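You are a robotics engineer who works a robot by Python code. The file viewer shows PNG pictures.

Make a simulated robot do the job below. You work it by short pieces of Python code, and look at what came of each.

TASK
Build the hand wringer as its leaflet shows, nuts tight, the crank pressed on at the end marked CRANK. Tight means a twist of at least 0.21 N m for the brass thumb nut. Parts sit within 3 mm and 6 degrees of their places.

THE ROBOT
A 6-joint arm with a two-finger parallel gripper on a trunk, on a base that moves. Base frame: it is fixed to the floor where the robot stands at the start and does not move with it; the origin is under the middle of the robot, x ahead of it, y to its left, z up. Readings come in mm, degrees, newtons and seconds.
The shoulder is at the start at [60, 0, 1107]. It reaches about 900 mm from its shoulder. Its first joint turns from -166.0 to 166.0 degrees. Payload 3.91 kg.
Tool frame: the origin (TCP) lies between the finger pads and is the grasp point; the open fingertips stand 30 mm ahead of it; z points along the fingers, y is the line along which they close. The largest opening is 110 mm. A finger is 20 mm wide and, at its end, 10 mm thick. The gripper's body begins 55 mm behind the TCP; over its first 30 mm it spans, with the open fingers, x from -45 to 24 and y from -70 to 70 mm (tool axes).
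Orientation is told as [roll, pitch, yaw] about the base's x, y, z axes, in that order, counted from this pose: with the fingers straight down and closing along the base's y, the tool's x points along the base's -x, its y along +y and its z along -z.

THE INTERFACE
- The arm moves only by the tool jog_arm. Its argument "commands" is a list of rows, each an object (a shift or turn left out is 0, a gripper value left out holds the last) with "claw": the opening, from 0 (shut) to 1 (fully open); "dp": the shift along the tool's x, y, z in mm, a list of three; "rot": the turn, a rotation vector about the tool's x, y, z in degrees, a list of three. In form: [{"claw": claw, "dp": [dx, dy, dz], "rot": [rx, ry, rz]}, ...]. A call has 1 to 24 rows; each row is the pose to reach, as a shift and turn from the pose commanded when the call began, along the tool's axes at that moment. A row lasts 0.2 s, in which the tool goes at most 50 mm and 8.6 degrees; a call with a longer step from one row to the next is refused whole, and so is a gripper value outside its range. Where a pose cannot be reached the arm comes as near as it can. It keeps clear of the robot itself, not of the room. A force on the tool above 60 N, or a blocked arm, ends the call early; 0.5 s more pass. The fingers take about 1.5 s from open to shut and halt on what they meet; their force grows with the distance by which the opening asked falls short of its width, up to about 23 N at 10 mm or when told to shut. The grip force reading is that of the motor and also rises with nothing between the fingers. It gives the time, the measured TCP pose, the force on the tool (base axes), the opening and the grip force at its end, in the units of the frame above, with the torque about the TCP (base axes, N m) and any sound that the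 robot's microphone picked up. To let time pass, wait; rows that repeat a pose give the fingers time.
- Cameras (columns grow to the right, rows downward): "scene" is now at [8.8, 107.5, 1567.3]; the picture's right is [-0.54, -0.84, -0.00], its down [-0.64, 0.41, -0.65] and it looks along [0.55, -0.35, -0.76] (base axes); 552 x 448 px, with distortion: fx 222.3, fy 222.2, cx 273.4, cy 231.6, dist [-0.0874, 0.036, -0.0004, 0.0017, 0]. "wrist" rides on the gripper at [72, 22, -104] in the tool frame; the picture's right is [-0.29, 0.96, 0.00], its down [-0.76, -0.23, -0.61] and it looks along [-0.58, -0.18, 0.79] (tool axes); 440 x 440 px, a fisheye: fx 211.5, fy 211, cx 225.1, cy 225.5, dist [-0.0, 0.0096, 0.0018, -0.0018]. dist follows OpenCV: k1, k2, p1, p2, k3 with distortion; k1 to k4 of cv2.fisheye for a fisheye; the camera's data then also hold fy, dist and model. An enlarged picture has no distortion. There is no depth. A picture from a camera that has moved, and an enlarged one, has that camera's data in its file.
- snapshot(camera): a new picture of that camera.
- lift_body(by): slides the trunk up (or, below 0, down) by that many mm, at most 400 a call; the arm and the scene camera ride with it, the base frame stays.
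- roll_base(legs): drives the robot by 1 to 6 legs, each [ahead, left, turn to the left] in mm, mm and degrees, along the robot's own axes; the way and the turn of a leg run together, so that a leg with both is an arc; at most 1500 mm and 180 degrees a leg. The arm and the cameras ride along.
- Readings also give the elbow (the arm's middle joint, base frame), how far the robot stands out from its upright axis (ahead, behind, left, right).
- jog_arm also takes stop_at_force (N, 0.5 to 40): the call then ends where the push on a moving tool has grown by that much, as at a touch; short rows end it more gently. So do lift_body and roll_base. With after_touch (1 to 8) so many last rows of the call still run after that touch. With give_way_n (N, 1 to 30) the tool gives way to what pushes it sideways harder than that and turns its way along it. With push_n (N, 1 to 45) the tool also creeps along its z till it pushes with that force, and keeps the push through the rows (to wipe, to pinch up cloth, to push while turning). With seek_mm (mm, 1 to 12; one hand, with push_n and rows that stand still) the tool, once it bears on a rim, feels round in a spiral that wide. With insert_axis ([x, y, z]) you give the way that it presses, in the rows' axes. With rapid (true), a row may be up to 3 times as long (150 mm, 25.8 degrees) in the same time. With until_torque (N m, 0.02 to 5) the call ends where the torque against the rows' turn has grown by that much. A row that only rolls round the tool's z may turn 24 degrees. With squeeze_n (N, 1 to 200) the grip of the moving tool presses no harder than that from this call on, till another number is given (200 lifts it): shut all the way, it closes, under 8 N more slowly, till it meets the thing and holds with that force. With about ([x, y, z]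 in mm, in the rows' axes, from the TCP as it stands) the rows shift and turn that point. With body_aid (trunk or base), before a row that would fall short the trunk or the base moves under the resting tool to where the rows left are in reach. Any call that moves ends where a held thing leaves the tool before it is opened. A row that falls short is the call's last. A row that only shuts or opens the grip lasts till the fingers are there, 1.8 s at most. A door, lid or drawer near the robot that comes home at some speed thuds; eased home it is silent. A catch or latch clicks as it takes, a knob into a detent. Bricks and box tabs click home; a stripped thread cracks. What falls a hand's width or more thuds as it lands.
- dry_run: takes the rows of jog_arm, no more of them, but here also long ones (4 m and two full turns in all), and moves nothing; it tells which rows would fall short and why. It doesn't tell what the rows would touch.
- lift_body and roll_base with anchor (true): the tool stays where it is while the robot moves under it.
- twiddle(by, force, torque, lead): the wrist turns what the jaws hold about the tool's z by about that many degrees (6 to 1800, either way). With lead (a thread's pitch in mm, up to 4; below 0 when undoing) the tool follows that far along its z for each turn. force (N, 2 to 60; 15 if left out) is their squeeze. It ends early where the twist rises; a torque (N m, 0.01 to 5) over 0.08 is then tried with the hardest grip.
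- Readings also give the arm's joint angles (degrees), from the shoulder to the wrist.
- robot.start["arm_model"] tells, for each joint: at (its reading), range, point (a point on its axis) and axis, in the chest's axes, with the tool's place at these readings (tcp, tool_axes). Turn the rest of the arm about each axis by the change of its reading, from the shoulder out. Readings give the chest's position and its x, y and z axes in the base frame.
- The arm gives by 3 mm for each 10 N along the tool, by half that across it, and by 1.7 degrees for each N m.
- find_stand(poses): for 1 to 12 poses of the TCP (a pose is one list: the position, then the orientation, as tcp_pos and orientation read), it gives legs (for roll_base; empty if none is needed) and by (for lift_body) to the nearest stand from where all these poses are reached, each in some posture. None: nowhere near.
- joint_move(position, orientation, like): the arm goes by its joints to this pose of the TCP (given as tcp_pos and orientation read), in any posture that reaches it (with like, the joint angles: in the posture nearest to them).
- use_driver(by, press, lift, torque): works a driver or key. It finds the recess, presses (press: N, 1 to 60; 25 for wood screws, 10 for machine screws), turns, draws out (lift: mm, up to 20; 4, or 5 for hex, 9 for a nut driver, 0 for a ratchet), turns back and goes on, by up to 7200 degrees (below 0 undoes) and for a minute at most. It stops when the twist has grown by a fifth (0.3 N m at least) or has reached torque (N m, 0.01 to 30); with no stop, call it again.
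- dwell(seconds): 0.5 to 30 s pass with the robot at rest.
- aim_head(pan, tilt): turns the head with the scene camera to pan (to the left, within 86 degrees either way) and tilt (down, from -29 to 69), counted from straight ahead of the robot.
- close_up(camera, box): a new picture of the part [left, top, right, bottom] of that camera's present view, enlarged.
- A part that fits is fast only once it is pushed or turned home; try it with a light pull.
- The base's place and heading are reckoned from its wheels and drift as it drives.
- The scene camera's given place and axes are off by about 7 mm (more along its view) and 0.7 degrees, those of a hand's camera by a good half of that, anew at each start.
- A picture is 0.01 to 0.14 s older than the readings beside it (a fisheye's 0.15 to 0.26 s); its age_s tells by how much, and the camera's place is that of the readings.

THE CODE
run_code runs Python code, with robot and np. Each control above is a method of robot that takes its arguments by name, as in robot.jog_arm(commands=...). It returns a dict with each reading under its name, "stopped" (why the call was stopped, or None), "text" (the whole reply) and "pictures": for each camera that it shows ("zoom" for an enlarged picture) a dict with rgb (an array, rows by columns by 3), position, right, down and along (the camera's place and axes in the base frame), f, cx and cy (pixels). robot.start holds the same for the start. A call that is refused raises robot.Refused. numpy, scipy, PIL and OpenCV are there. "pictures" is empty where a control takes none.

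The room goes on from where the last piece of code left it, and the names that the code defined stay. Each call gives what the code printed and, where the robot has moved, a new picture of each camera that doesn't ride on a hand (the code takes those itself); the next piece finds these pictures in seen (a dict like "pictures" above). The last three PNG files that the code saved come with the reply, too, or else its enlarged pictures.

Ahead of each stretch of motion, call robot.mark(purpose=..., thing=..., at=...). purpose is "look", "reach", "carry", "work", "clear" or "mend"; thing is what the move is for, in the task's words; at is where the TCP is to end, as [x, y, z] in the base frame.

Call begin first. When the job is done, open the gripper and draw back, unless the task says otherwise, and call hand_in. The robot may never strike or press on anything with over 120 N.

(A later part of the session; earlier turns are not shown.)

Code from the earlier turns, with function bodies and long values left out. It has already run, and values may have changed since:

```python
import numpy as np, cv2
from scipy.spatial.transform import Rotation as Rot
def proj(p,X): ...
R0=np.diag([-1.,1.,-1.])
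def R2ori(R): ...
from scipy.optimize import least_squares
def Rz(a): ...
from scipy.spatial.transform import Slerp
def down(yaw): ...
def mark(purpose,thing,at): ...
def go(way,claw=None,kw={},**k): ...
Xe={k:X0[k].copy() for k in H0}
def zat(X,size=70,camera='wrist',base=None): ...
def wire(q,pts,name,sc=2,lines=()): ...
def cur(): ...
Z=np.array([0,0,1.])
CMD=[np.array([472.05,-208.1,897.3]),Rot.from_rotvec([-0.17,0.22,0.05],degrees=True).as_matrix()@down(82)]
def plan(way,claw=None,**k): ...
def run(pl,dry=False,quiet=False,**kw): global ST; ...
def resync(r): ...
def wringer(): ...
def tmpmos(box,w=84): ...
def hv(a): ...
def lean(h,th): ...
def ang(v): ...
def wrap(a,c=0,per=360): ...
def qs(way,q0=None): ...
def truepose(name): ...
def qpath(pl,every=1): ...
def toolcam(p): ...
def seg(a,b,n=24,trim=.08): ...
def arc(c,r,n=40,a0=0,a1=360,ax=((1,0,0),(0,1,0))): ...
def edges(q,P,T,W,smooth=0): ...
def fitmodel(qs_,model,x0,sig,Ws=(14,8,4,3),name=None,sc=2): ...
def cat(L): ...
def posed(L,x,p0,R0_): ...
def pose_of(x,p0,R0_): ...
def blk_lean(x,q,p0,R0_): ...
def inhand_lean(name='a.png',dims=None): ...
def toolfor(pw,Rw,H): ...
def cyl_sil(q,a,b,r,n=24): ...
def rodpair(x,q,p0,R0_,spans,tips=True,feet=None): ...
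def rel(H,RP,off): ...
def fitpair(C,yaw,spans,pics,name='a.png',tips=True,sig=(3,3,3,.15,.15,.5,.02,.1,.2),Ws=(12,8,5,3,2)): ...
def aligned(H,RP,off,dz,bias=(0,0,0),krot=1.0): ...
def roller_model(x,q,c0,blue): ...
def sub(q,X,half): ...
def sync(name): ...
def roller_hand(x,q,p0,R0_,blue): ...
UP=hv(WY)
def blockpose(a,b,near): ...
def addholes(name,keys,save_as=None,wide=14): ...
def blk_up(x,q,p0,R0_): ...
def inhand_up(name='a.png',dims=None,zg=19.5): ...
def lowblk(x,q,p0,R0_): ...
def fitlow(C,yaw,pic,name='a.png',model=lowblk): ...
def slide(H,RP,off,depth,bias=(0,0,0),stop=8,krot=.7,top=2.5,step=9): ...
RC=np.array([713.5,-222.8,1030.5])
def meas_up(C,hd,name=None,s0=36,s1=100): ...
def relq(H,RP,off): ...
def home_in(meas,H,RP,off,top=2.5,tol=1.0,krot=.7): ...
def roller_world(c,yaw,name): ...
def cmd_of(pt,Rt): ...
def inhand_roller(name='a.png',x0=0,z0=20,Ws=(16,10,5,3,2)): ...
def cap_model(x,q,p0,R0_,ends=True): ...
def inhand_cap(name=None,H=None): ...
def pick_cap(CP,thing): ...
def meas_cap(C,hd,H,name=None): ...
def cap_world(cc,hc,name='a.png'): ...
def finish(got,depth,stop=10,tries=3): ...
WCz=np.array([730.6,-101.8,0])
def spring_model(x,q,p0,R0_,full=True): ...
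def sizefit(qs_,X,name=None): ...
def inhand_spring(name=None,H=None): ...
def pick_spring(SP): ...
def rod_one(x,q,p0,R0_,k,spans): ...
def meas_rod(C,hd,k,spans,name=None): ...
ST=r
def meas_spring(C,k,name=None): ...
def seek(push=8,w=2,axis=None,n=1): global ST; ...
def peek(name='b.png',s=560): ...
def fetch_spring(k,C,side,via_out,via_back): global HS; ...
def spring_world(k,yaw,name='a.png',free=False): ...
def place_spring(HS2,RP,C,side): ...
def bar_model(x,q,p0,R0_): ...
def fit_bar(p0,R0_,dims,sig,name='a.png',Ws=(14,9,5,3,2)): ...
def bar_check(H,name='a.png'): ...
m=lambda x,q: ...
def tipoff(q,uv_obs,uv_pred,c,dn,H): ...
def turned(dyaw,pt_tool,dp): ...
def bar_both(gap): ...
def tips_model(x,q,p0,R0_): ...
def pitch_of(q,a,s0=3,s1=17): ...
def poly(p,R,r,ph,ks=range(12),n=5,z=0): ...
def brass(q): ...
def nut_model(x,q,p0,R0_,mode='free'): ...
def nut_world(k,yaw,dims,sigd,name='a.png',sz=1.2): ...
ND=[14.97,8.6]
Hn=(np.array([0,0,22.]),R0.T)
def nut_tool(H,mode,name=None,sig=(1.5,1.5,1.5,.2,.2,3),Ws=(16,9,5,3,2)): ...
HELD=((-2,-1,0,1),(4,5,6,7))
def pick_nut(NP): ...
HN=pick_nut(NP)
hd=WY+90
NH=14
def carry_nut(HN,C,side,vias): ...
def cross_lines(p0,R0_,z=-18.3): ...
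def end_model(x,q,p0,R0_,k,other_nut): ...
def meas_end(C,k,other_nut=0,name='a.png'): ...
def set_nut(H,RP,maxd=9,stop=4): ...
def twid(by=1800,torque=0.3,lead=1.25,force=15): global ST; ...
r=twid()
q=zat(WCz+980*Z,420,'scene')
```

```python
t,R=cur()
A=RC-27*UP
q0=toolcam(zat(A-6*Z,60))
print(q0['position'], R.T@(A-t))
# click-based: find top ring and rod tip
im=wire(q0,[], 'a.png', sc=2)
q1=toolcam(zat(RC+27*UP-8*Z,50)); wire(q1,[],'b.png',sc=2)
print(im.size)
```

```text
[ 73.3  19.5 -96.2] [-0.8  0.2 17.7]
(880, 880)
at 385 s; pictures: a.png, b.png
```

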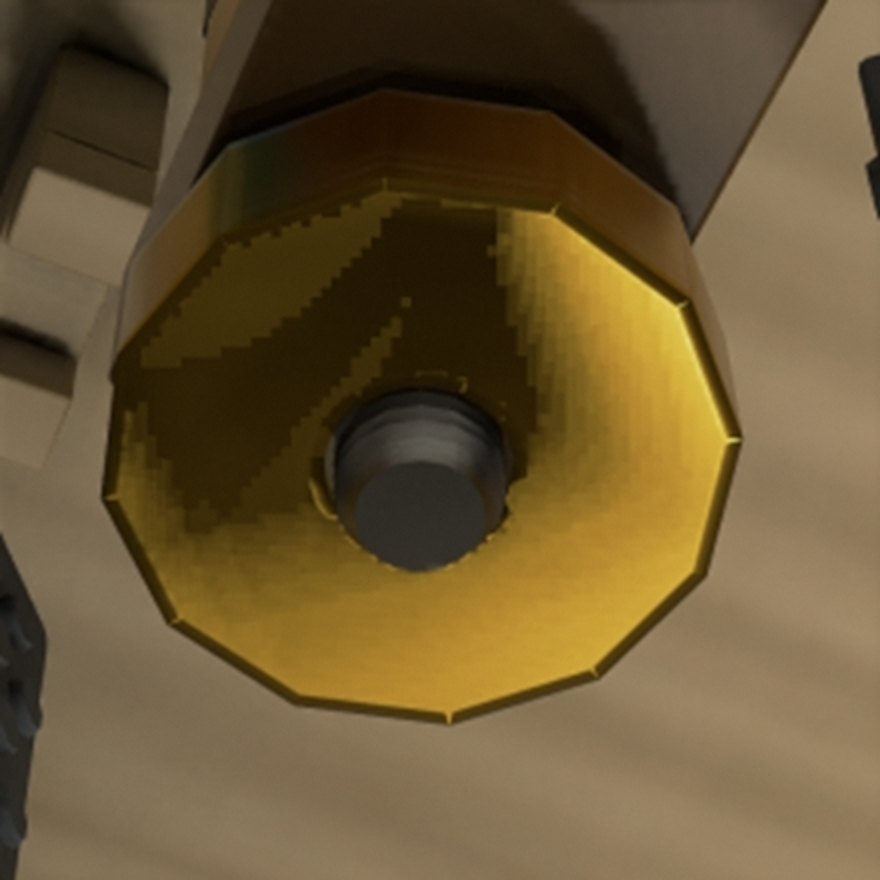

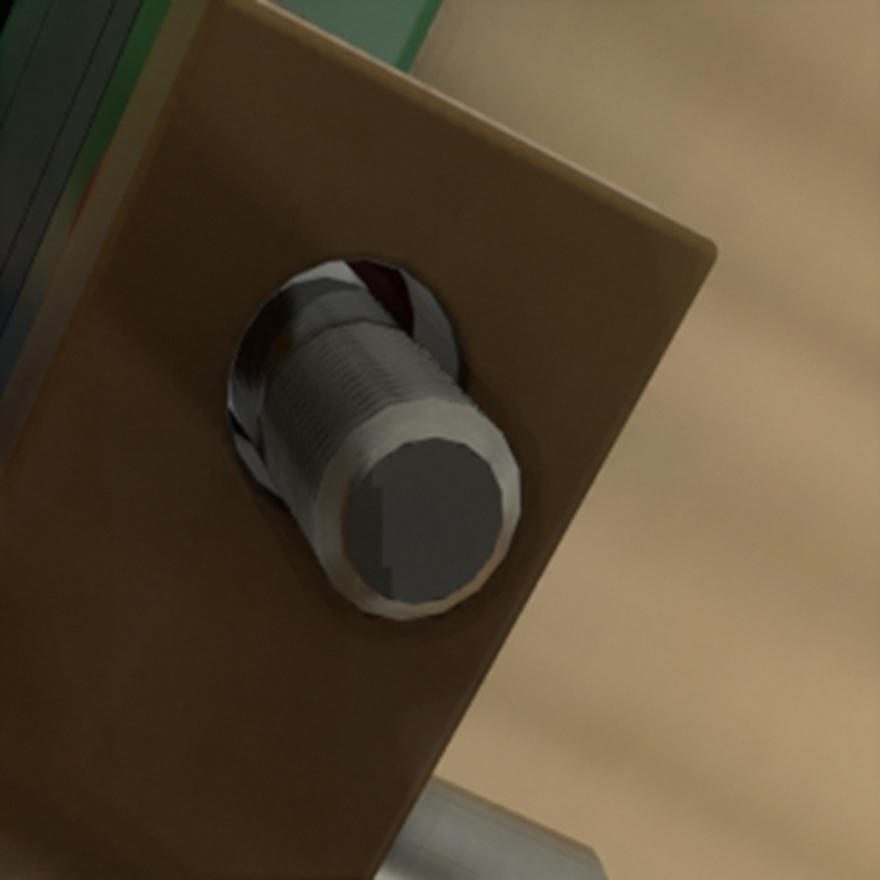

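```python
am=robot.start['arm_model']
print(am if not isinstance(am,dict) else {k:(v if k!='joints' else [(j['at'],j['range']) for j in v]) for k,v in am.items()})
print(CMD)
# nut pose in tool frame, any yaw
t,R=cur(); V=np.array([(387,183),(555,207),(685,305),(738,440),(705,573),(597,676),(449,720),(298,702),(172,622),(105,498),(113,360),(222,242)])/2-.25
def res(x): 
    a=np.radians(x[3]+30*np.arange(12))
    P=np.c_[x[0]+14.97*np.cos(a),x[1]+14.97*np.sin(a),np.full(12,x[2])]
    return (proj(q0,P)-V).ravel()
best=min((least_squares(res,[0,0,22,a]) for a in range(0,360,30)),key=lambda s:s.cost); print(best.x,best.cost)
```

```text
{'at': [104.34, 17.38, 0.0, 82.15, 0.0, 80.46, -104.34], 'range': [[-164.0, 164.0], [-84.0, 118.0], [0.0, 0.0], [2.0, 152.0], [-164.0, 164.0], [-115.0, 115.0], [-172.0, 172.0]], 'point': [[60.5, 0.3, -165.5], [60.5, 0.4, 0.1], [52.5, -31.2, 104.4], [40.9, -77.1, 356.5], [15.8, -175.1, 309.2], [-40.0, -393.4, 271.4], [-40.1, -393.4, 201.4]], 'axis': [[-0.0005, -0.0003, -1.0], [0.9688, -0.2477, -0.0004], [0.0, 0.0, 0.0], [0.9688, -0.2477, -0.0004], [-0.2444, -0.9555, -0.1652], [0.9688, -0.2477, -0.0004], [-0.0005, -0.0004, -1.0]], 'slides': [False, False, False, False, False, False, False], 'tcp': [-40.1, -393.5, 66.4], 'tool_axes': [[-1.0, 0.0, 0.0005], [0.0, 1.0, -0.0004], [-0.0005, -0.0004, -1.0]]}
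[array([ 687.2, -218.9, 1048.5]), array([[ 0.8,  0.5,  0. ],
       [ 0.5, -0.8,  0. ],
       [ 0. , -0. , -1. ]])]
[ -1.4  -0.8  23.1 370.8] 13.390660724101766
at 385 s; pictures: none, as the robot has not moved
```

```python
def nut_any(x0=None,name=None):
    """nut top centre and vertex angle in the tool frame, free fingers"""
    t,R=cur(); q0=toolcam(zat(t+R@[0,0,26],70)); q=brass(q0); best=None
    for a in range(0,30,6):
        R0_=Rot.from_euler('z',a,degrees=True).as_matrix()@R0
        p0=np.array([-1,0,22.5]) if x0 is None else np.array(x0,float)
        x,sd,e,fr=fitmodel(q,lambda x,q:nut_model(x,q,p0,R0_),[0]*6+ND,[1.5,1.5,1.5,.3,.3,5,.02,.2],Ws=(16,9,5,3,2))
        P,T=nut_model(x,q,p0,R0_); ee,n,ok=edges(q,P,T,5); sc=np.mean(np.minimum(np.abs(((ee-proj(q,P))*n).sum(1)),3))
        if best is None or sc<best[0]: best=(sc,pose_of(x,p0,R0_),P)
    sc,(p,Rn),P=best
    if name: wire(q0,P,name,sc=1.5)
    a=(np.degrees(np.arctan2(Rn[1,0],Rn[0,0]))+15)%30-15
    print('nut',p.round(2).tolist(),'flat off %.1f'%a,'world yaw %.1f'%(ang((R@Rn)[:,0])%30),round(sc,2)); return p,a
p,a=nut_any(name='a.png')
mark('work','brass thumb nut',cur()[0])
pp=CMD[0]+CMD[1]@[-1.0,-.8,0]; RR=CMD[1]@Rot.from_euler('z',-4.2,degrees=True).as_matrix()
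r=run([(pp,RR,None),(pp,RR,0.0)])
print(r['opening'],r['grasp_force'])
q=zat(RC-27*UP-10*Z,80); wire(q,[],'b.png',sc=1.2)
```

```text
nut [-0.67, -0.5, 21.57] flat off -4.2 world yaw 6.5 0.18
t 386.3 tcp [686.2, -220.1, 1047.6] ori [-0.37, 0.85, -143.73] err [0.2, -1.3, -0.9] [-0.04, 0.31, -0.21] F [0.4, -0.9, 0.4] T [-0.02, -0.04, 0.07] open 28.2 grip 23.0 stop: None q [-5, 45, 0, 71, 1, 64, 141] trunk 3.0
28.2 23.0
at 386 s; pictures: scene, a.png, b.png
```

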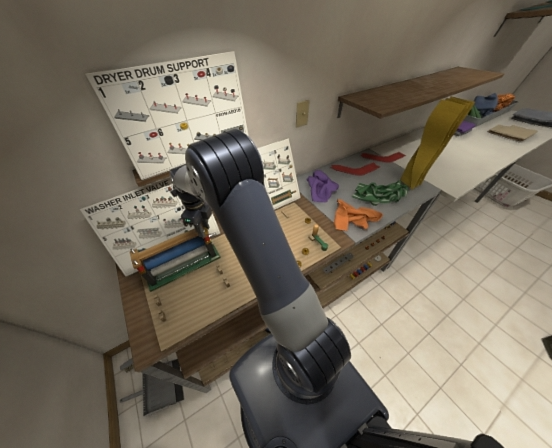

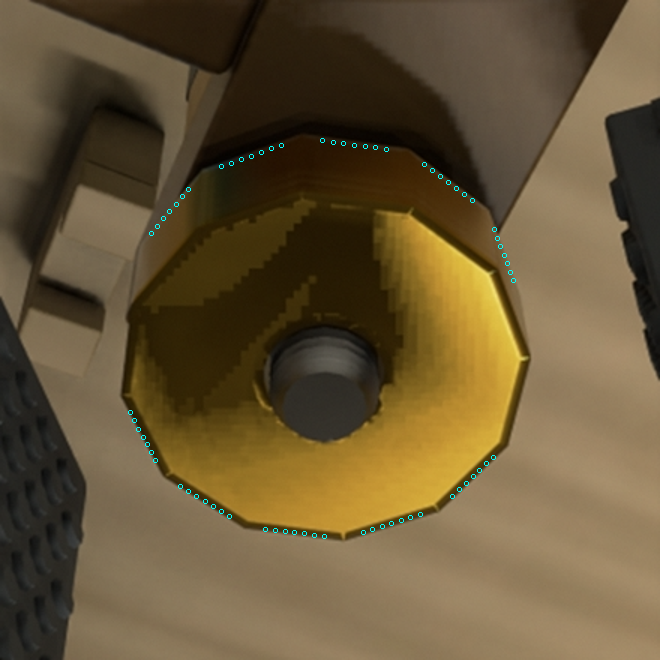

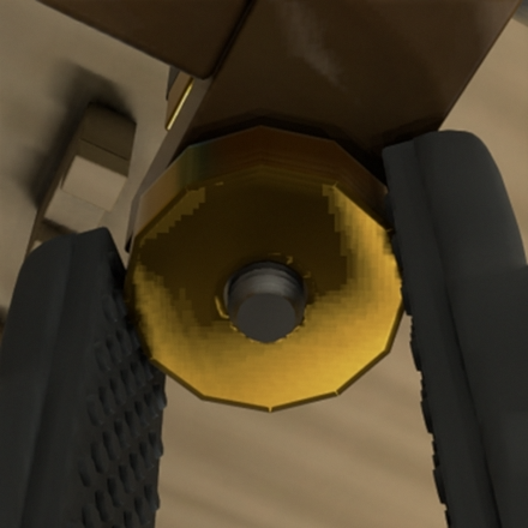

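```python
def twist(deg,step,tq,**kw):
    p,Rr=CMD[0].copy(),CMD[1].copy(); n=int(np.ceil(abs(deg)/step))
    return run([(p,Rr@Rot.from_euler('z',deg*(i+1)/n,degrees=True).as_matrix(),None) for i in range(n)],until_torque=tq,**kw)
r=twist(26,1.5,0.25)
q=zat(RC-27*UP-10*Z,80); wire(q,[],'b.png',sc=1.2)
print(r['text'])
```

```text
t 387.4 tcp [686.7, -219.1, 1047.3] ori [-0.41, 1.14, -145.95] err [0.8, -0.3, -1.2] [-0.17, -0.31, 23.56] F [-0.8, 1.2, 0.2] T [0.02, 0.01, -0.08] open 28.5 grip 23.3 stop: stopped in row 3: the torque grew by the amount asked; the commanded pose is now the measured one q [-5, 45, 0, 71, 1, 64, 143] trunk 3.0
   > stopped in row 3: the torque grew by the amount asked; the commanded pose is now the measured one
time_s: 387.4
tcp_pos: [685.8, -218.3, 1048.5]
orientation: [-0.4, 1.2, -146.0]
force: [-0.8, 1.2, 0.2]
wrist_torque: [0.02, 0.01, -0.08]
opening: 28.5
grasp_force: 23.3
joint angles: [-5.1, 44.6, 0.0, 71.0, 1.1, 63.6, 143.0]
elbow: [390.1, -210.6, 1428.1]
joints allow a turn about the tool's z of: [30.0, -310.0]
trunk travel left (down, up): [-587.0, 3.0]
robot x, y, heading: [97.0, -194.6, -7.7]
stands out: [678.0, 296.0, 296.0, 296.0]
chest position: [100.0, -190.9, 1147.2]
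chest axes: [[0.9912, -0.1325, -0.0009], [0.1325, 0.9912, -0.0007], [0.001, 0.0006, 1.0]]
head pan, tilt: [-32.8, 49.5]
stopped in row 3: the torque grew by the amount asked; the commanded pose is now the measured one
at 387 s; pictures: scene, b.png
```

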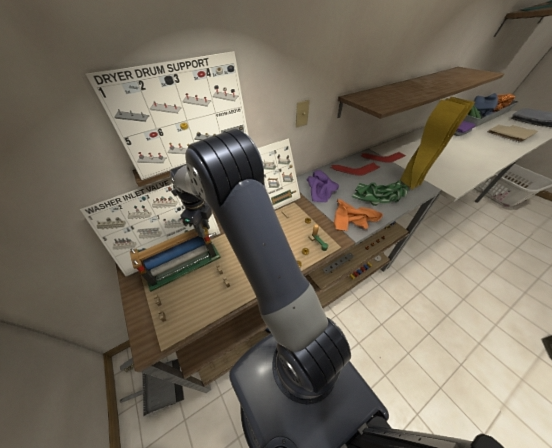

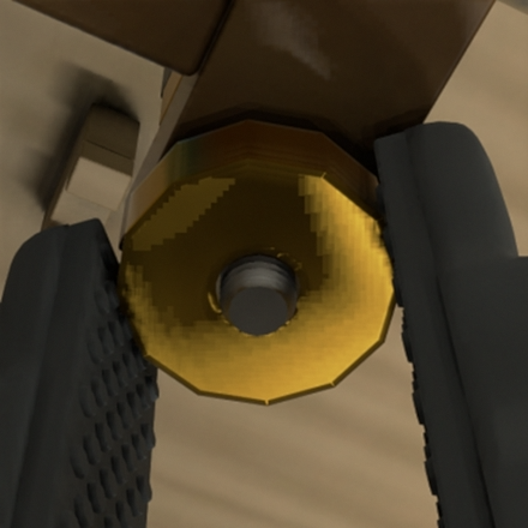

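```python
t,R=cur()
P=nut_tool((np.array([0,0,22.5]),R0),HELD,'a.png')
print('world yaw',ang((R@P[1])[:,0])%30)
for i in range(3):
    s=robot.snapshot(camera='wrist'); print({k:v for k,v in s.items() if k in('wrist_torque','force')})
```

```text
nut in tool [0.62, -0.01, 21.25] [-0.0, -0.04, 1.57, 14.97, 8.65] [0.21, 0.07, 0.31] 0.19 1.0
world yaw 5.618200234744052
{}
{}
{}
at 387 s; pictures: a.png
```

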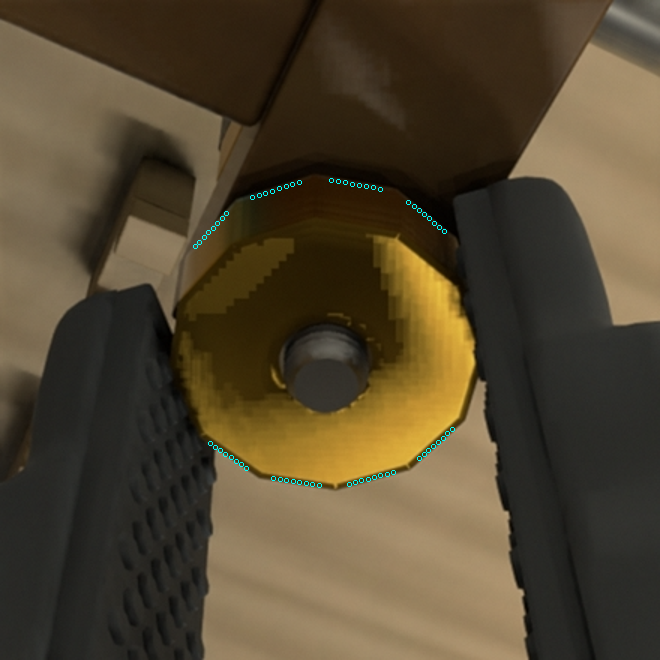

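```python
print(Xe['nC'],Xe['nB'],Xe['nA'])
g=CMD[0].copy(); yn=-38
way=[(g+48*Z,CMD[1]),(Xe['nC']+[25,25,135],down(-55)),(Xe['nC']+52*Z,down(yn))]
pl=plan(way,vmax=[20,45,25],rad=[22,60]); print(len(pl),run(pl,dry=True))
for p,Rr,c in pl: print(p.round(0),R2ori(Rr).round(0))
```

```text
[ 432.8 -449.8  874.9] [ 456.3 -516.8  875.4] [ 571.1 -650.5  875.4]
20 every row is in reach
[ 686. -219. 1058.] [  -0.    1. -146.]
[ 686. -219. 1078.] [  -0.    1. -146.]
[ 679. -225. 1091.] [  -0.    1. -144.]
[ 662. -240. 1087.] [  -0.    1. -136.]
[ 644. -257. 1080.] [  -0.    1. -129.]
[ 626. -273. 1073.] [  -0.    1. -122.]
[ 608. -289. 1066.] [  -0.    1. -115.]
[ 590. -306. 1060.] [  -0.    1. -108.]
[ 572. -322. 1053.] [   0.    1. -100.]
[ 554. -338. 1046.] [  0.   1. -93.]
[ 536. -354. 1039.] [  0.   0. -86.]
[ 518. -371. 1033.] [  0.   0. -79.]
[ 500. -387. 1026.] [  0.   0. -72.]
[ 483. -402. 1018.] [  0.   0. -65.]
[ 469. -415. 1007.] [  0.   0. -57.]
[ 457. -426.  993.] [  0.   0. -52.]
[ 447. -436.  973.] [  0.   0. -47.]
[ 440. -443.  951.] [  0.   0. -43.]
[ 435. -447.  935.] [  0.   0. -40.]
[ 433. -450.  927.] [  0.   0. -38.]
at 387 s; pictures: scene
```

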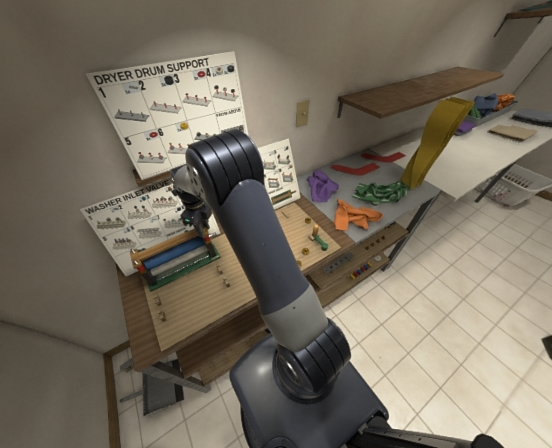

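```python
mark('clear','brass thumb nut',g+40*Z)
run([(CMD[0],CMD[1],0.42)],quiet=True)
mark('reach','brass thumb nut',Xe['nC']+22*Z)
go(way,vmax=[20,45,25],rad=[22,60])
NP=nut_world('nC',yn,ND,[.02,.3],'a.png')
```

```text
t 392.8 tcp [432.6, -453.4, 926.1] ori [-0.14, 0.0, -37.81] err [-0.1, -3.6, -0.9] [-0.11, 0.09, 0.19] F [-0.2, -0.8, -0.4] T [-0.02, 0.02, 0.01] open 46.5 grip 0.0 stop: None q [35, 42, 0, 106, 0, 31, -4] trunk 3.0
nut [431.7, -450.6, 875.1] yaw -39.6 [14.97, 8.57] 0.1 0.43
at 393 s; pictures: scene, a.png
```

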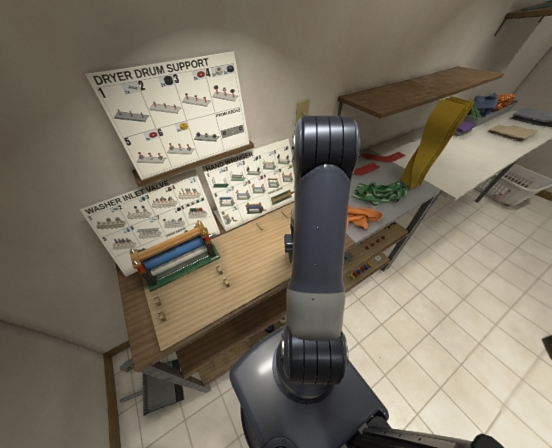

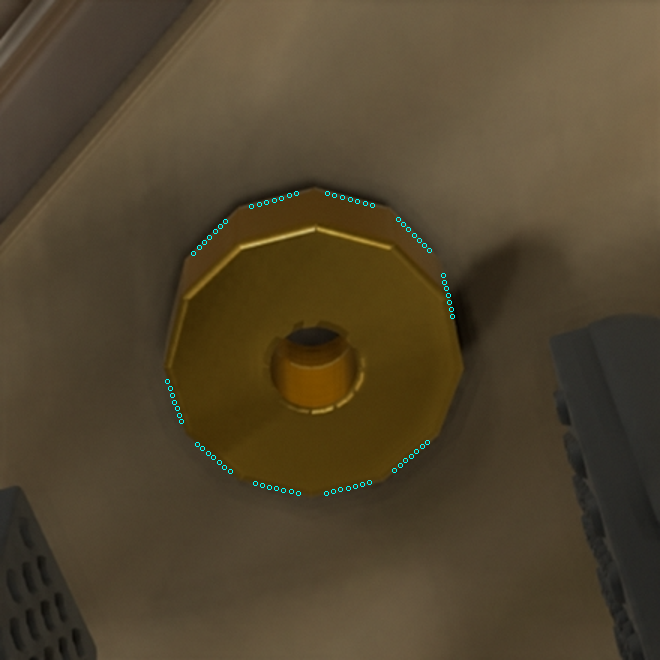

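```python
HN=pick_nut(NP)
```

```text
nut in tool [-0.47, -0.03, 23.3] [-0.01, -0.01, -0.86, 14.97, 8.62] [0.2, 0.07, 0.31] 0.07 1.0
t 395.6 tcp [432.0, -450.0, 896.1] ori [0.18, 0.27, -39.41] err [0.1, -3.0, -0.6] [0.2, 0.18, 0.34] F [-0.8, -0.1, 0.0] T [0.01, -0.01, 0.0] open 28.3 grip 23.1 stop: None q [35, 47, 0, 106, 0, 27, -3] trunk 3.0
nut in tool [-0.88, -0.14, 21.1] [-0.02, -0.01, -0.68, 14.97, 8.61] [0.21, 0.07, 0.31] 0.02 1.0
at 396 s; pictures: scene, c.png
```

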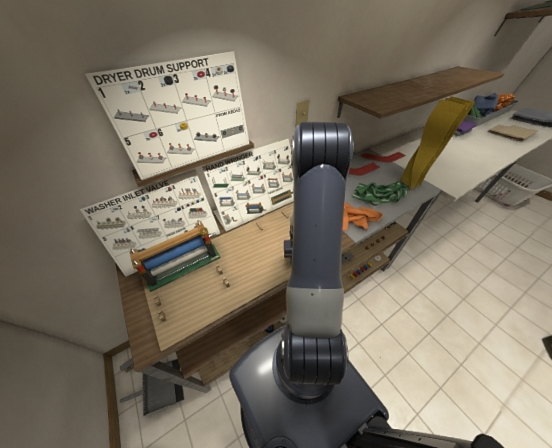

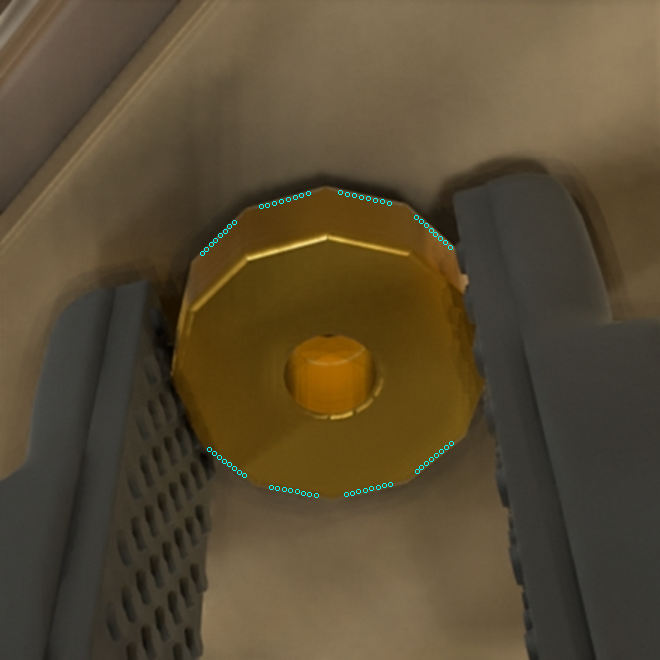

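```python
def carry_nut(HN,C,side,vias,yaw=None,lift=85):
    yaw=hd if yaw is None else yaw
    hov=toolfor(C+side*27*UP+(NH+6)*Z,Rz(yaw),(HN[0],R0.T))
    mark('carry','brass thumb nut',hov[0]-20*Z)
    g=CMD[0].copy(); u=(np.array(vias[-1],float)-hov[0])*[1,1,0]; u/=np.linalg.norm(u)
    Ps=[g+lift*Z]+[np.array(v,float) for v in vias]+[hov[0]+18*Z+25*u]
    L=np.r_[0,np.cumsum(np.linalg.norm(np.diff(Ps,axis=0),axis=1))]; sl=Slerp([0,1],Rot.from_matrix([CMD[1],hov[1]]))
    way=[(p,sl(l/L[-1]).as_matrix()) for p,l in zip(Ps,L)]+[hov]
    n=len(way); go(way,vmax=[30]+[45]*(n-2)+[9],rad=[45]+[70]*(n-3)+[20])
carry_nut(HN,RC,+1,[[580,-340,1080]],lift=60)
HN=nut_tool(HN,HELD)
RP=meas_end(RC,-1,other_nut=1); H=(HN[0],R0.T); rel(H,RP,[0,0,-NH])
```

```text
t 401.3 tcp [740.6, -227.8, 1070.9] ori [-0.25, 0.06, 81.83] err [0.6, -0.3, -0.7] [-0.09, -0.24, 0.03] F [0.2, 0.3, 0.2] T [0.0, -0.01, -0.02] open 28.3 grip 22.5 stop: None q [-5, 51, 0, 55, 0, 74, -84] trunk 3.0
nut in tool [-0.79, -0.05, 20.81] [-0.0, -0.0, 0.27, 14.97, 8.62] [0.22, 0.08, 0.32] 0.22 1.0
end [ 1.6 -2. ] [-0.92, 0.58, -0.33, 0.01, -0.06, -0.12, 0.94, -0.44, -18.26] [0.53, 0.22, 0.93] 0.3 0.99
part vs rods [-0.96, 0.77, 5.96] [-0.27, 0.12, 0.15]
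at 401 s; pictures: scene, a.png
```

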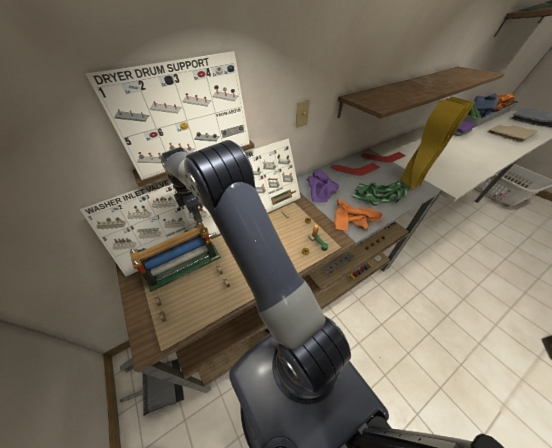

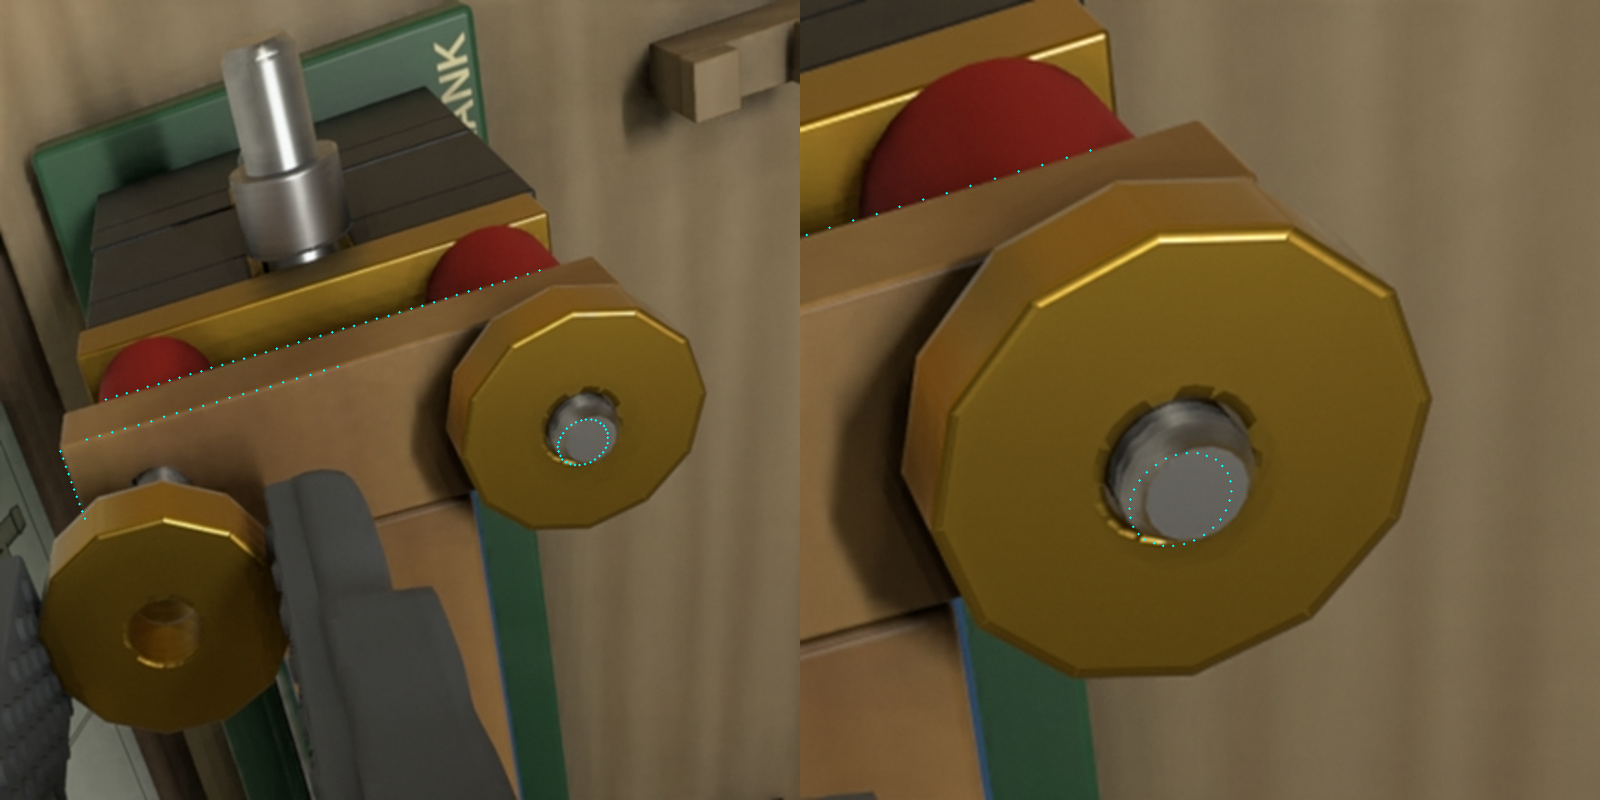

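```python
def end_model2(x,q,p0,R0_,k):
    p,R=pose_of(x,p0,R0_); P,T=end_model(x[:9],q,p0,R0_,k,1)
    a=p+R@[0,-k*27.05,-x[10]]; Rn=R@Rz(x[9]); v=Rn.T@(np.array(q['position'])-a); k0=int(round(np.degrees(np.arctan2(v[1],v[0]))/30))
    E=poly(a,Rn,14.97,0,range(k0+4,k0+9),7,-.3)+poly(a,Rn,14.97,0,range(k0-1,k0+2),7,-8.6)+poly(a,Rn,14.72,0,range(k0-1,k0+2),7,0)
    P2,T2=cat(E); return np.r_[P,P2],np.r_[T,T2]
def meas_end2(C,k,yaw=None,name='a.png'):
    yaw=hd if yaw is None else yaw
    t,R=cur(); p0=R.T@(C-t); R0_=R.T@Rz(yaw); A=C+Rz(yaw)@[0,-k*27,-4.1]
    pics=[zat(C-14*Z,120),zat(A-3*Z,70)]; qs_=[toolcam(p) for p in pics]
    q=brass(qs_[1]); best=None; pa=R.T@(A-t)
    for dy in range(0,30,6):
        Rn=R0_@Rz(dy); x,sd,e,fr=fitmodel(q,lambda x,q:nut_model(x,q,pa,Rn),[0]*6+ND,[2,2,1.2,.1,.1,8,.02,.2],Ws=(20,12,8,5,3,2))
        P,T=nut_model(x,q,pa,Rn); ee,n,ok=edges(q,P,T,5); sc=np.mean(np.minimum(np.abs(((ee-proj(q,P))*n).sum(1)),3))
        if best is None or sc<best[0]: best=(sc,pose_of(x,pa,Rn))
    pn,Rn=best[1]; ny=ang((R0_.T@Rn)[:,0]); print('other nut',(R0_.T@(pn-pa)).round(2),round(ny,1),round(best[0],2))
    p0=p0+pn-pa; m=lambda x,q:end_model2(x,q,p0,R0_,k)
    x,sd,e,fr=fitmodel(qs_,m,np.r_[np.zeros(8),-18.3,ny,4.1],[2,2,1.2,.12,.12,.2,.7,.7,.3,2,.4],Ws=(5,3,2),name=name)
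    print('end',x.round(2).tolist(),sd[:3].round(2).tolist(),round(e,2),round(fr,2)); p,Rr=pose_of(x,p0,R0_); return p+Rr@[0,k*27.05,0],Rr
RP=meas_end2(RC,-1); rel(H,RP,[0,0,-NH])
```

```text
other nut [ 0.7 -0.4 -0.2] 14.4 0.35
end [-0.82, -0.4, 1.19, -0.01, 0.01, -0.11, 1.24, -0.78, -18.23, 14.43, 4.07] [0.13, 0.06, 0.23] 0.21 1.0
part vs rods [-0.17, 0.09, 4.59] [-0.25, 0.04, 0.14]
at 401 s; pictures: a.png
```

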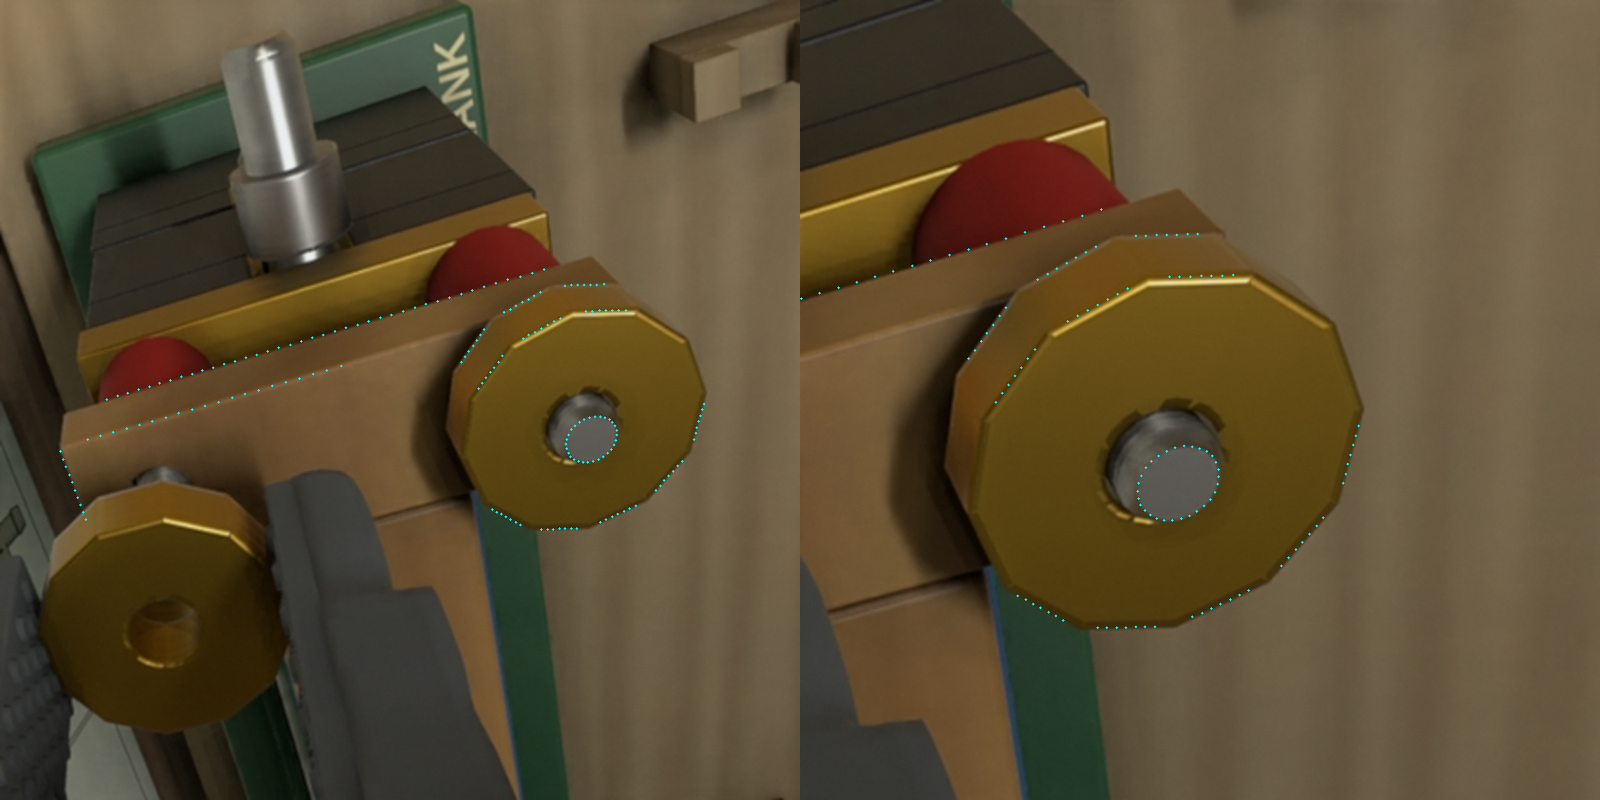

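```python
RP=(RP[0]+RP[1]@np.array([.4,.2,-.6]),RP[1]); rel(H,RP,[0,0,-NH])
r=set_nut(H,RP,maxd=17.5,stop=4)
q=zat(RC+27*UP-4*Z,110); wire(q,[],'a.png',sc=1.4)
```

```text
part vs rods [-0.57, -0.11, 5.19] [-0.25, 0.04, 0.14]
t 404.4 tcp [741.4, -228.3, 1058.6] ori [0.19, -0.24, 81.78] err [1.5, -1.4, 8.7] [0.2, -0.03, -0.02] F [-0.3, 0.9, -0.9] T [-0.01, -0.02, -0.01] open 28.3 grip 23.3 stop: stopped in row 13: the force on the tool changed by as much as was asked; the commanded pose now lies on the row's line, as far along as the tool got q [-5, 52, 0, 55, 0, 73, -85] trunk 3.0
   > stopped in row 13: the force on the tool changed by as much as was asked; the commanded pose now lies on the row's line, as far along as the tool got
sunk 7.1
at 404 s; pictures: scene, a.png
```

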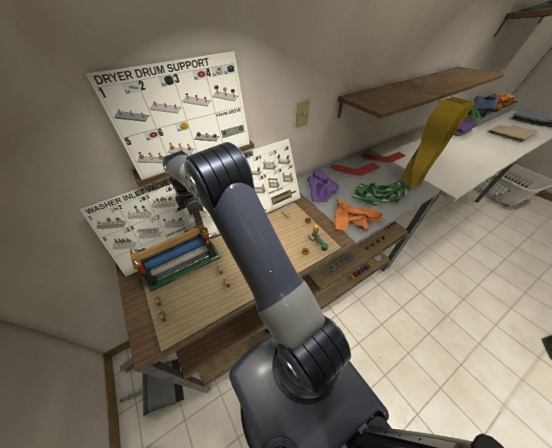

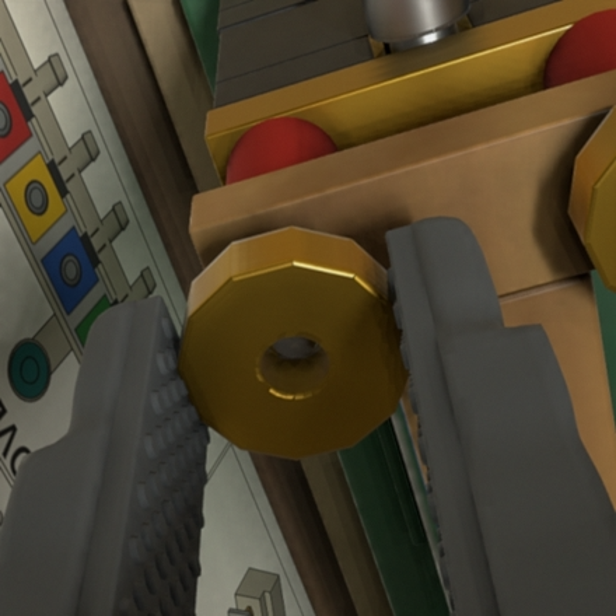

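```python
HN=nut_tool(HN,HELD,'b.png'); H=(HN[0],R0.T)
RP=meas_end2(RC,-1); rel(H,RP,[0,0,-NH])
q=zat(RC+27*UP+7*Z,30); wire(q,[],'c.png',sc=1.2)
```

```text
nut in tool [-0.8, -0.02, 20.8] [0.01, -0.01, -0.02, 14.97, 8.61] [0.22, 0.08, 0.33] 0.22 1.0
other nut [ 0.1 -1.3 -0.5] 14.5 0.26
end [-0.69, -0.35, 0.94, -0.02, 0.03, -0.04, 1.24, -0.37, -18.22, 14.51, 3.99] [0.13, 0.06, 0.21] 0.2 1.0
part vs rods [0.09, 0.39, -7.1] [0.21, -0.27, 0.02]
at 404 s; pictures: b.png, a.png, c.png
```

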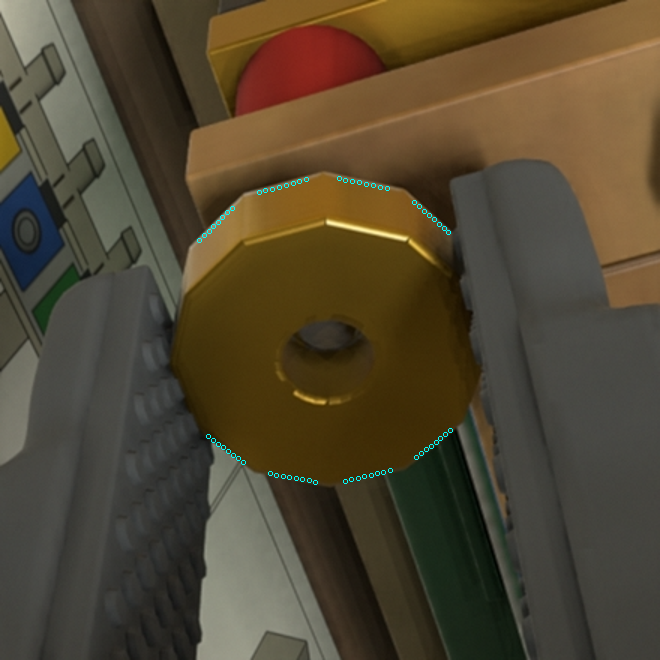

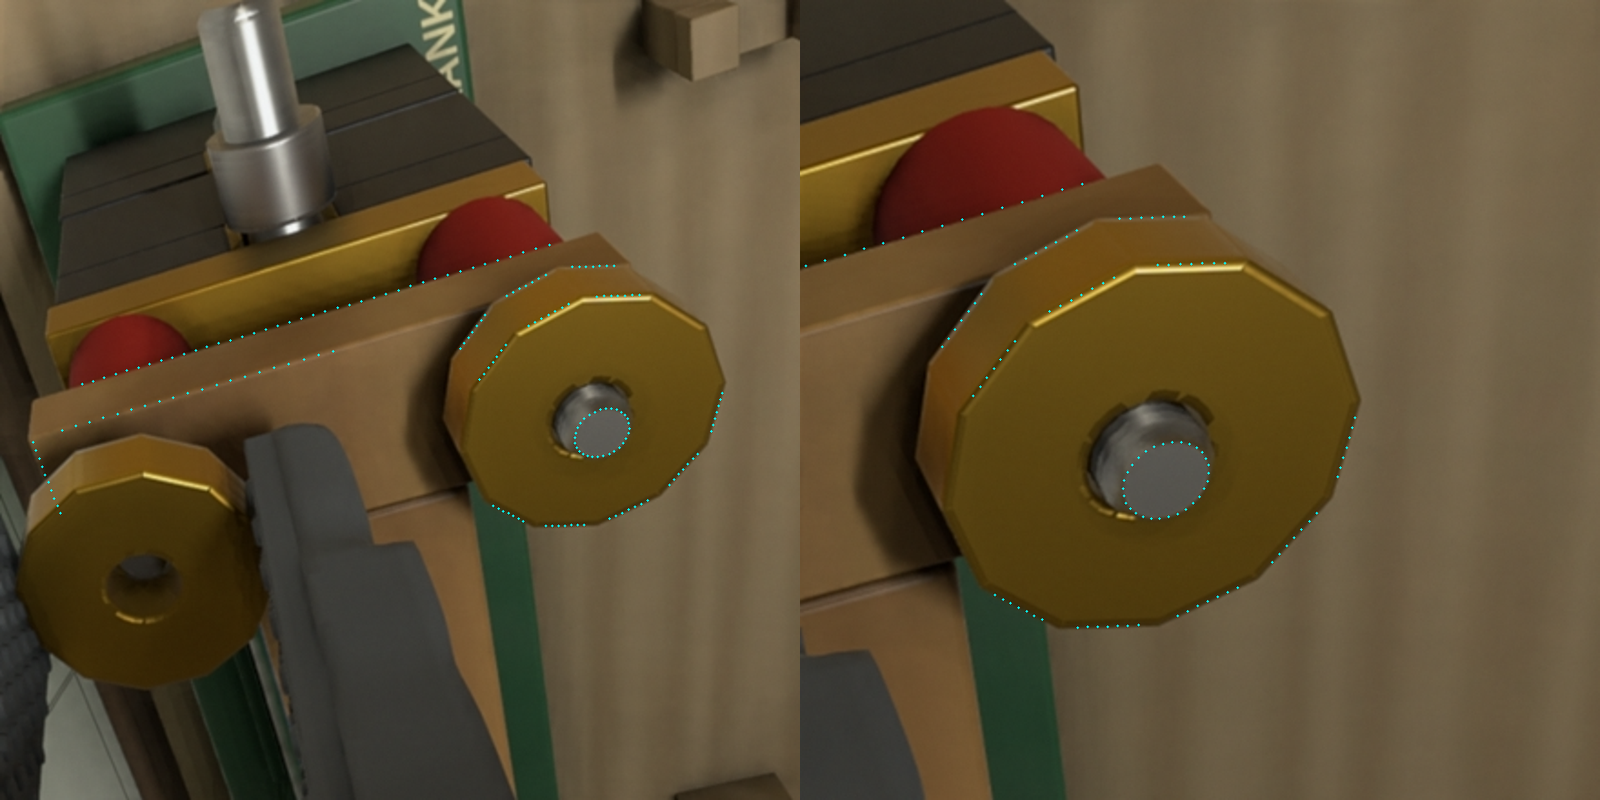

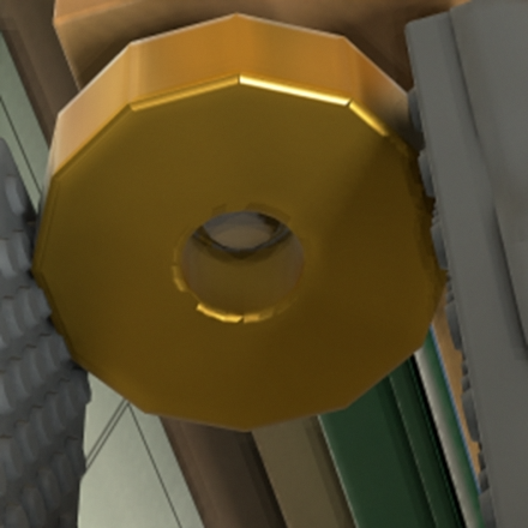

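```python
r=set_nut(H,RP,maxd=17.5,stop=6)
q=zat(RC+27*UP,40); wire(q,[],'a.png',sc=1.2)
```

```text
t 406.2 tcp [739.7, -228.0, 1051.6] ori [-0.05, -0.01, 81.83] err [-1.0, -0.6, 2.0] [-0.02, -0.07, 0.05] F [-0.2, 4.0, 4.3] T [0.11, 0.02, -0.02] open 28.3 grip 23.1 stop: None q [-5, 53, 0, 56, 0, 72, -84] trunk 3.0
sunk 14.1
at 406 s; pictures: scene, a.png
```

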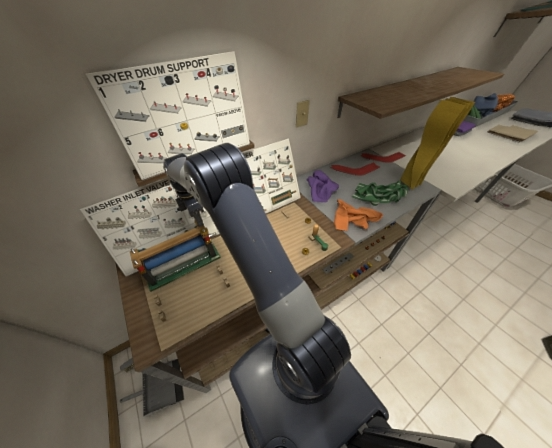

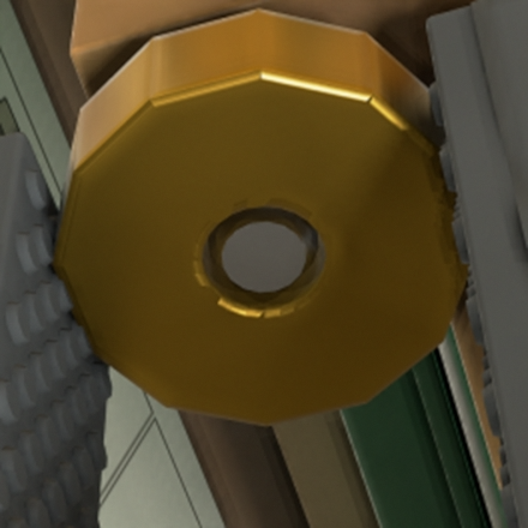

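```python
mark('work','brass thumb nut',cur()[0]-4*Z)
r=twid(by=680)
p,a=nut_any(name='a.png')
```

```text
t 443.9 tcp [740.5, -225.7, 1049.3] ori [-0.53, -0.01, -58.04] F [0.4, 1.1, 0.4] T [0.03, -0.02, 0.0] open 44.5 grip 0.1 stop: None q [-5, 53, 0, 55, 0, 72, 56] trunk 3.0
   > mean force: [-0.07, -0.22, 0.02]
   > fingers rolled: 680.0
   > strokes: 5
tool moved [ 0.7  2.4 -2.3]
nut [-0.34, -0.04, 21.23] flat off 0.2 world yaw 1.8 0.55
at 444 s; pictures: scene, a.png
```

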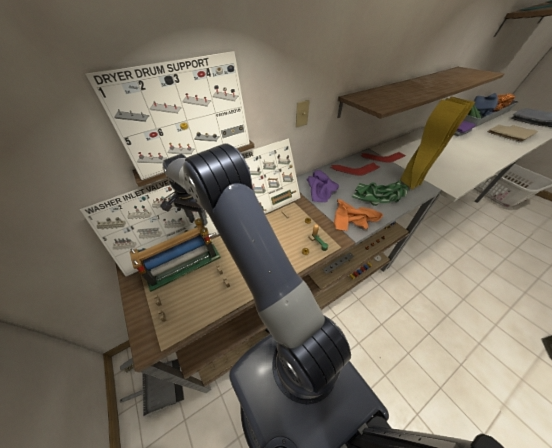

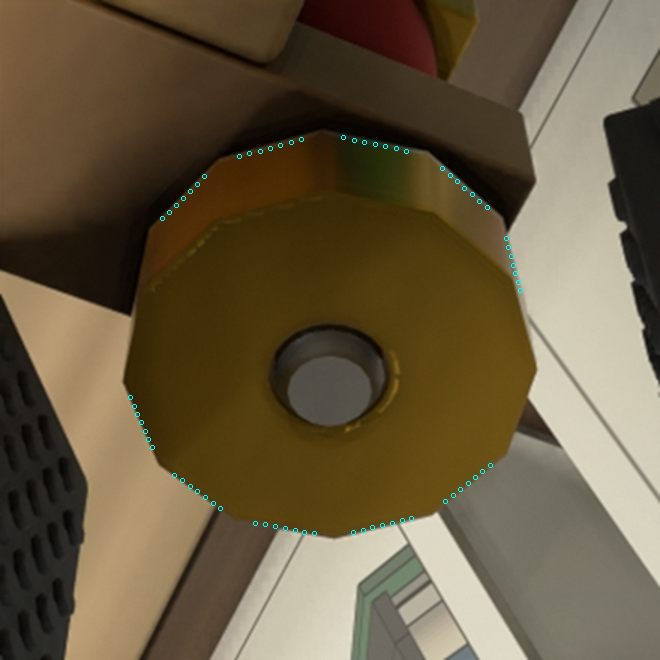

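```python
r=twid(by=1080)
p,a=nut_any(name='a.png')
```

```text
t 512.4 tcp [741.4, -227.0, 1046.9] ori [-0.83, -0.01, -57.37] F [0.1, -0.2, 0.1] T [0.0, 0.02, -0.02] open 44.9 grip 0.0 stop: None q [-5, 53, 0, 55, 0, 72, 55] trunk 3.0
   > mean force: [0.11, -0.04, -0.07]
   > fingers rolled: 1080.0
   > strokes: 8
tool moved [ 0.9 -1.4 -2.4]
nut [-0.28, -0.1, 20.78] flat off -4.3 world yaw 7.0 0.47
at 512 s; pictures: scene, a.png
```

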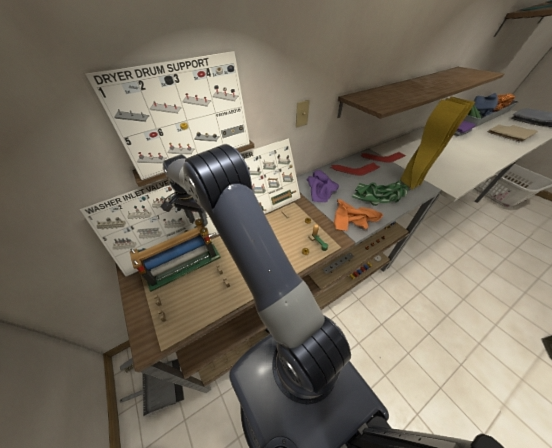

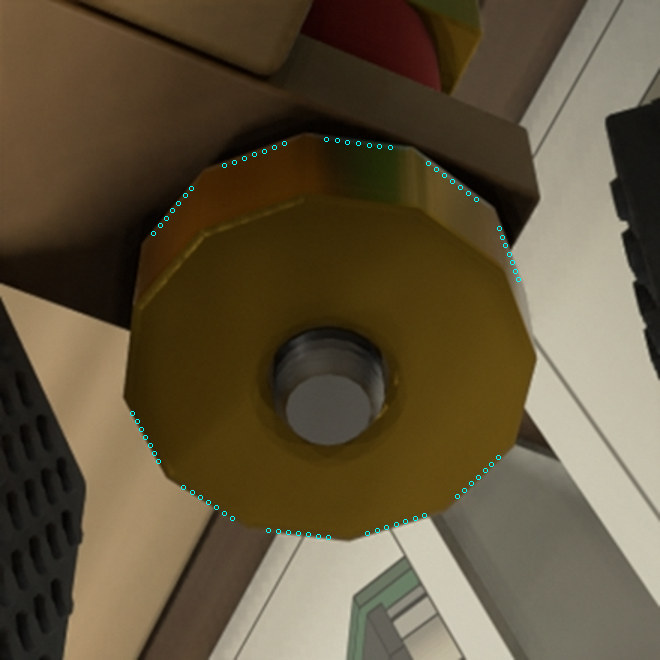

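```python
def final_twist(p,a,tq=0.26):
    d=np.array([0,p[1] if abs(p[1])>.4 else 0,0])
    pp=CMD[0]+CMD[1]@d; RR=CMD[1]@Rot.from_euler('z',a,degrees=True).as_matrix()
    r=run([(pp,RR,None),(pp,RR,0.0)])
    room=172-r['joint angles'][-1]-3
    r=twist(min(room,36),1.5,tq)
    t,R=cur(); P=nut_tool((np.array([0,0,21.]),R0),HELD,'a.png'); print('world yaw %.1f'%(ang((R@P[1])[:,0])%30)); return r
r=final_twist(p,a)
```

```text
t 513.2 tcp [740.8, -227.0, 1046.5] ori [-0.64, -0.27, -53.19] err [-0.3, -0.4, -0.9] [-0.15, -0.35, -0.17] F [-0.1, -1.4, -0.2] T [-0.04, -0.01, -0.02] open 28.7 grip 23.3 stop: None q [-5, 53, 0, 55, -1, 72, 51] trunk 3.0
t 514.1 tcp [740.0, -226.5, 1047.0] ori [-0.79, -0.18, -54.36] err [-1.1, 0.1, -0.3] [0.23, 0.17, 34.67] F [0.0, -1.1, 0.6] T [-0.01, 0.02, -0.17] open 28.7 grip 22.9 stop: stopped in row 3: the torque grew by the amount asked; the commanded pose is now the measured one q [-5, 53, 0, 55, -1, 72, 52] trunk 3.0
   > stopped in row 3: the torque grew by the amount asked; the commanded pose is now the measured one
nut in tool [-0.29, -0.09, 21.08] [0.02, -0.0, 0.97, 14.97, 8.6] [0.21, 0.07, 0.31] 0.17 1.0
world yaw 6.6
at 514 s; pictures: scene, a.png
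```

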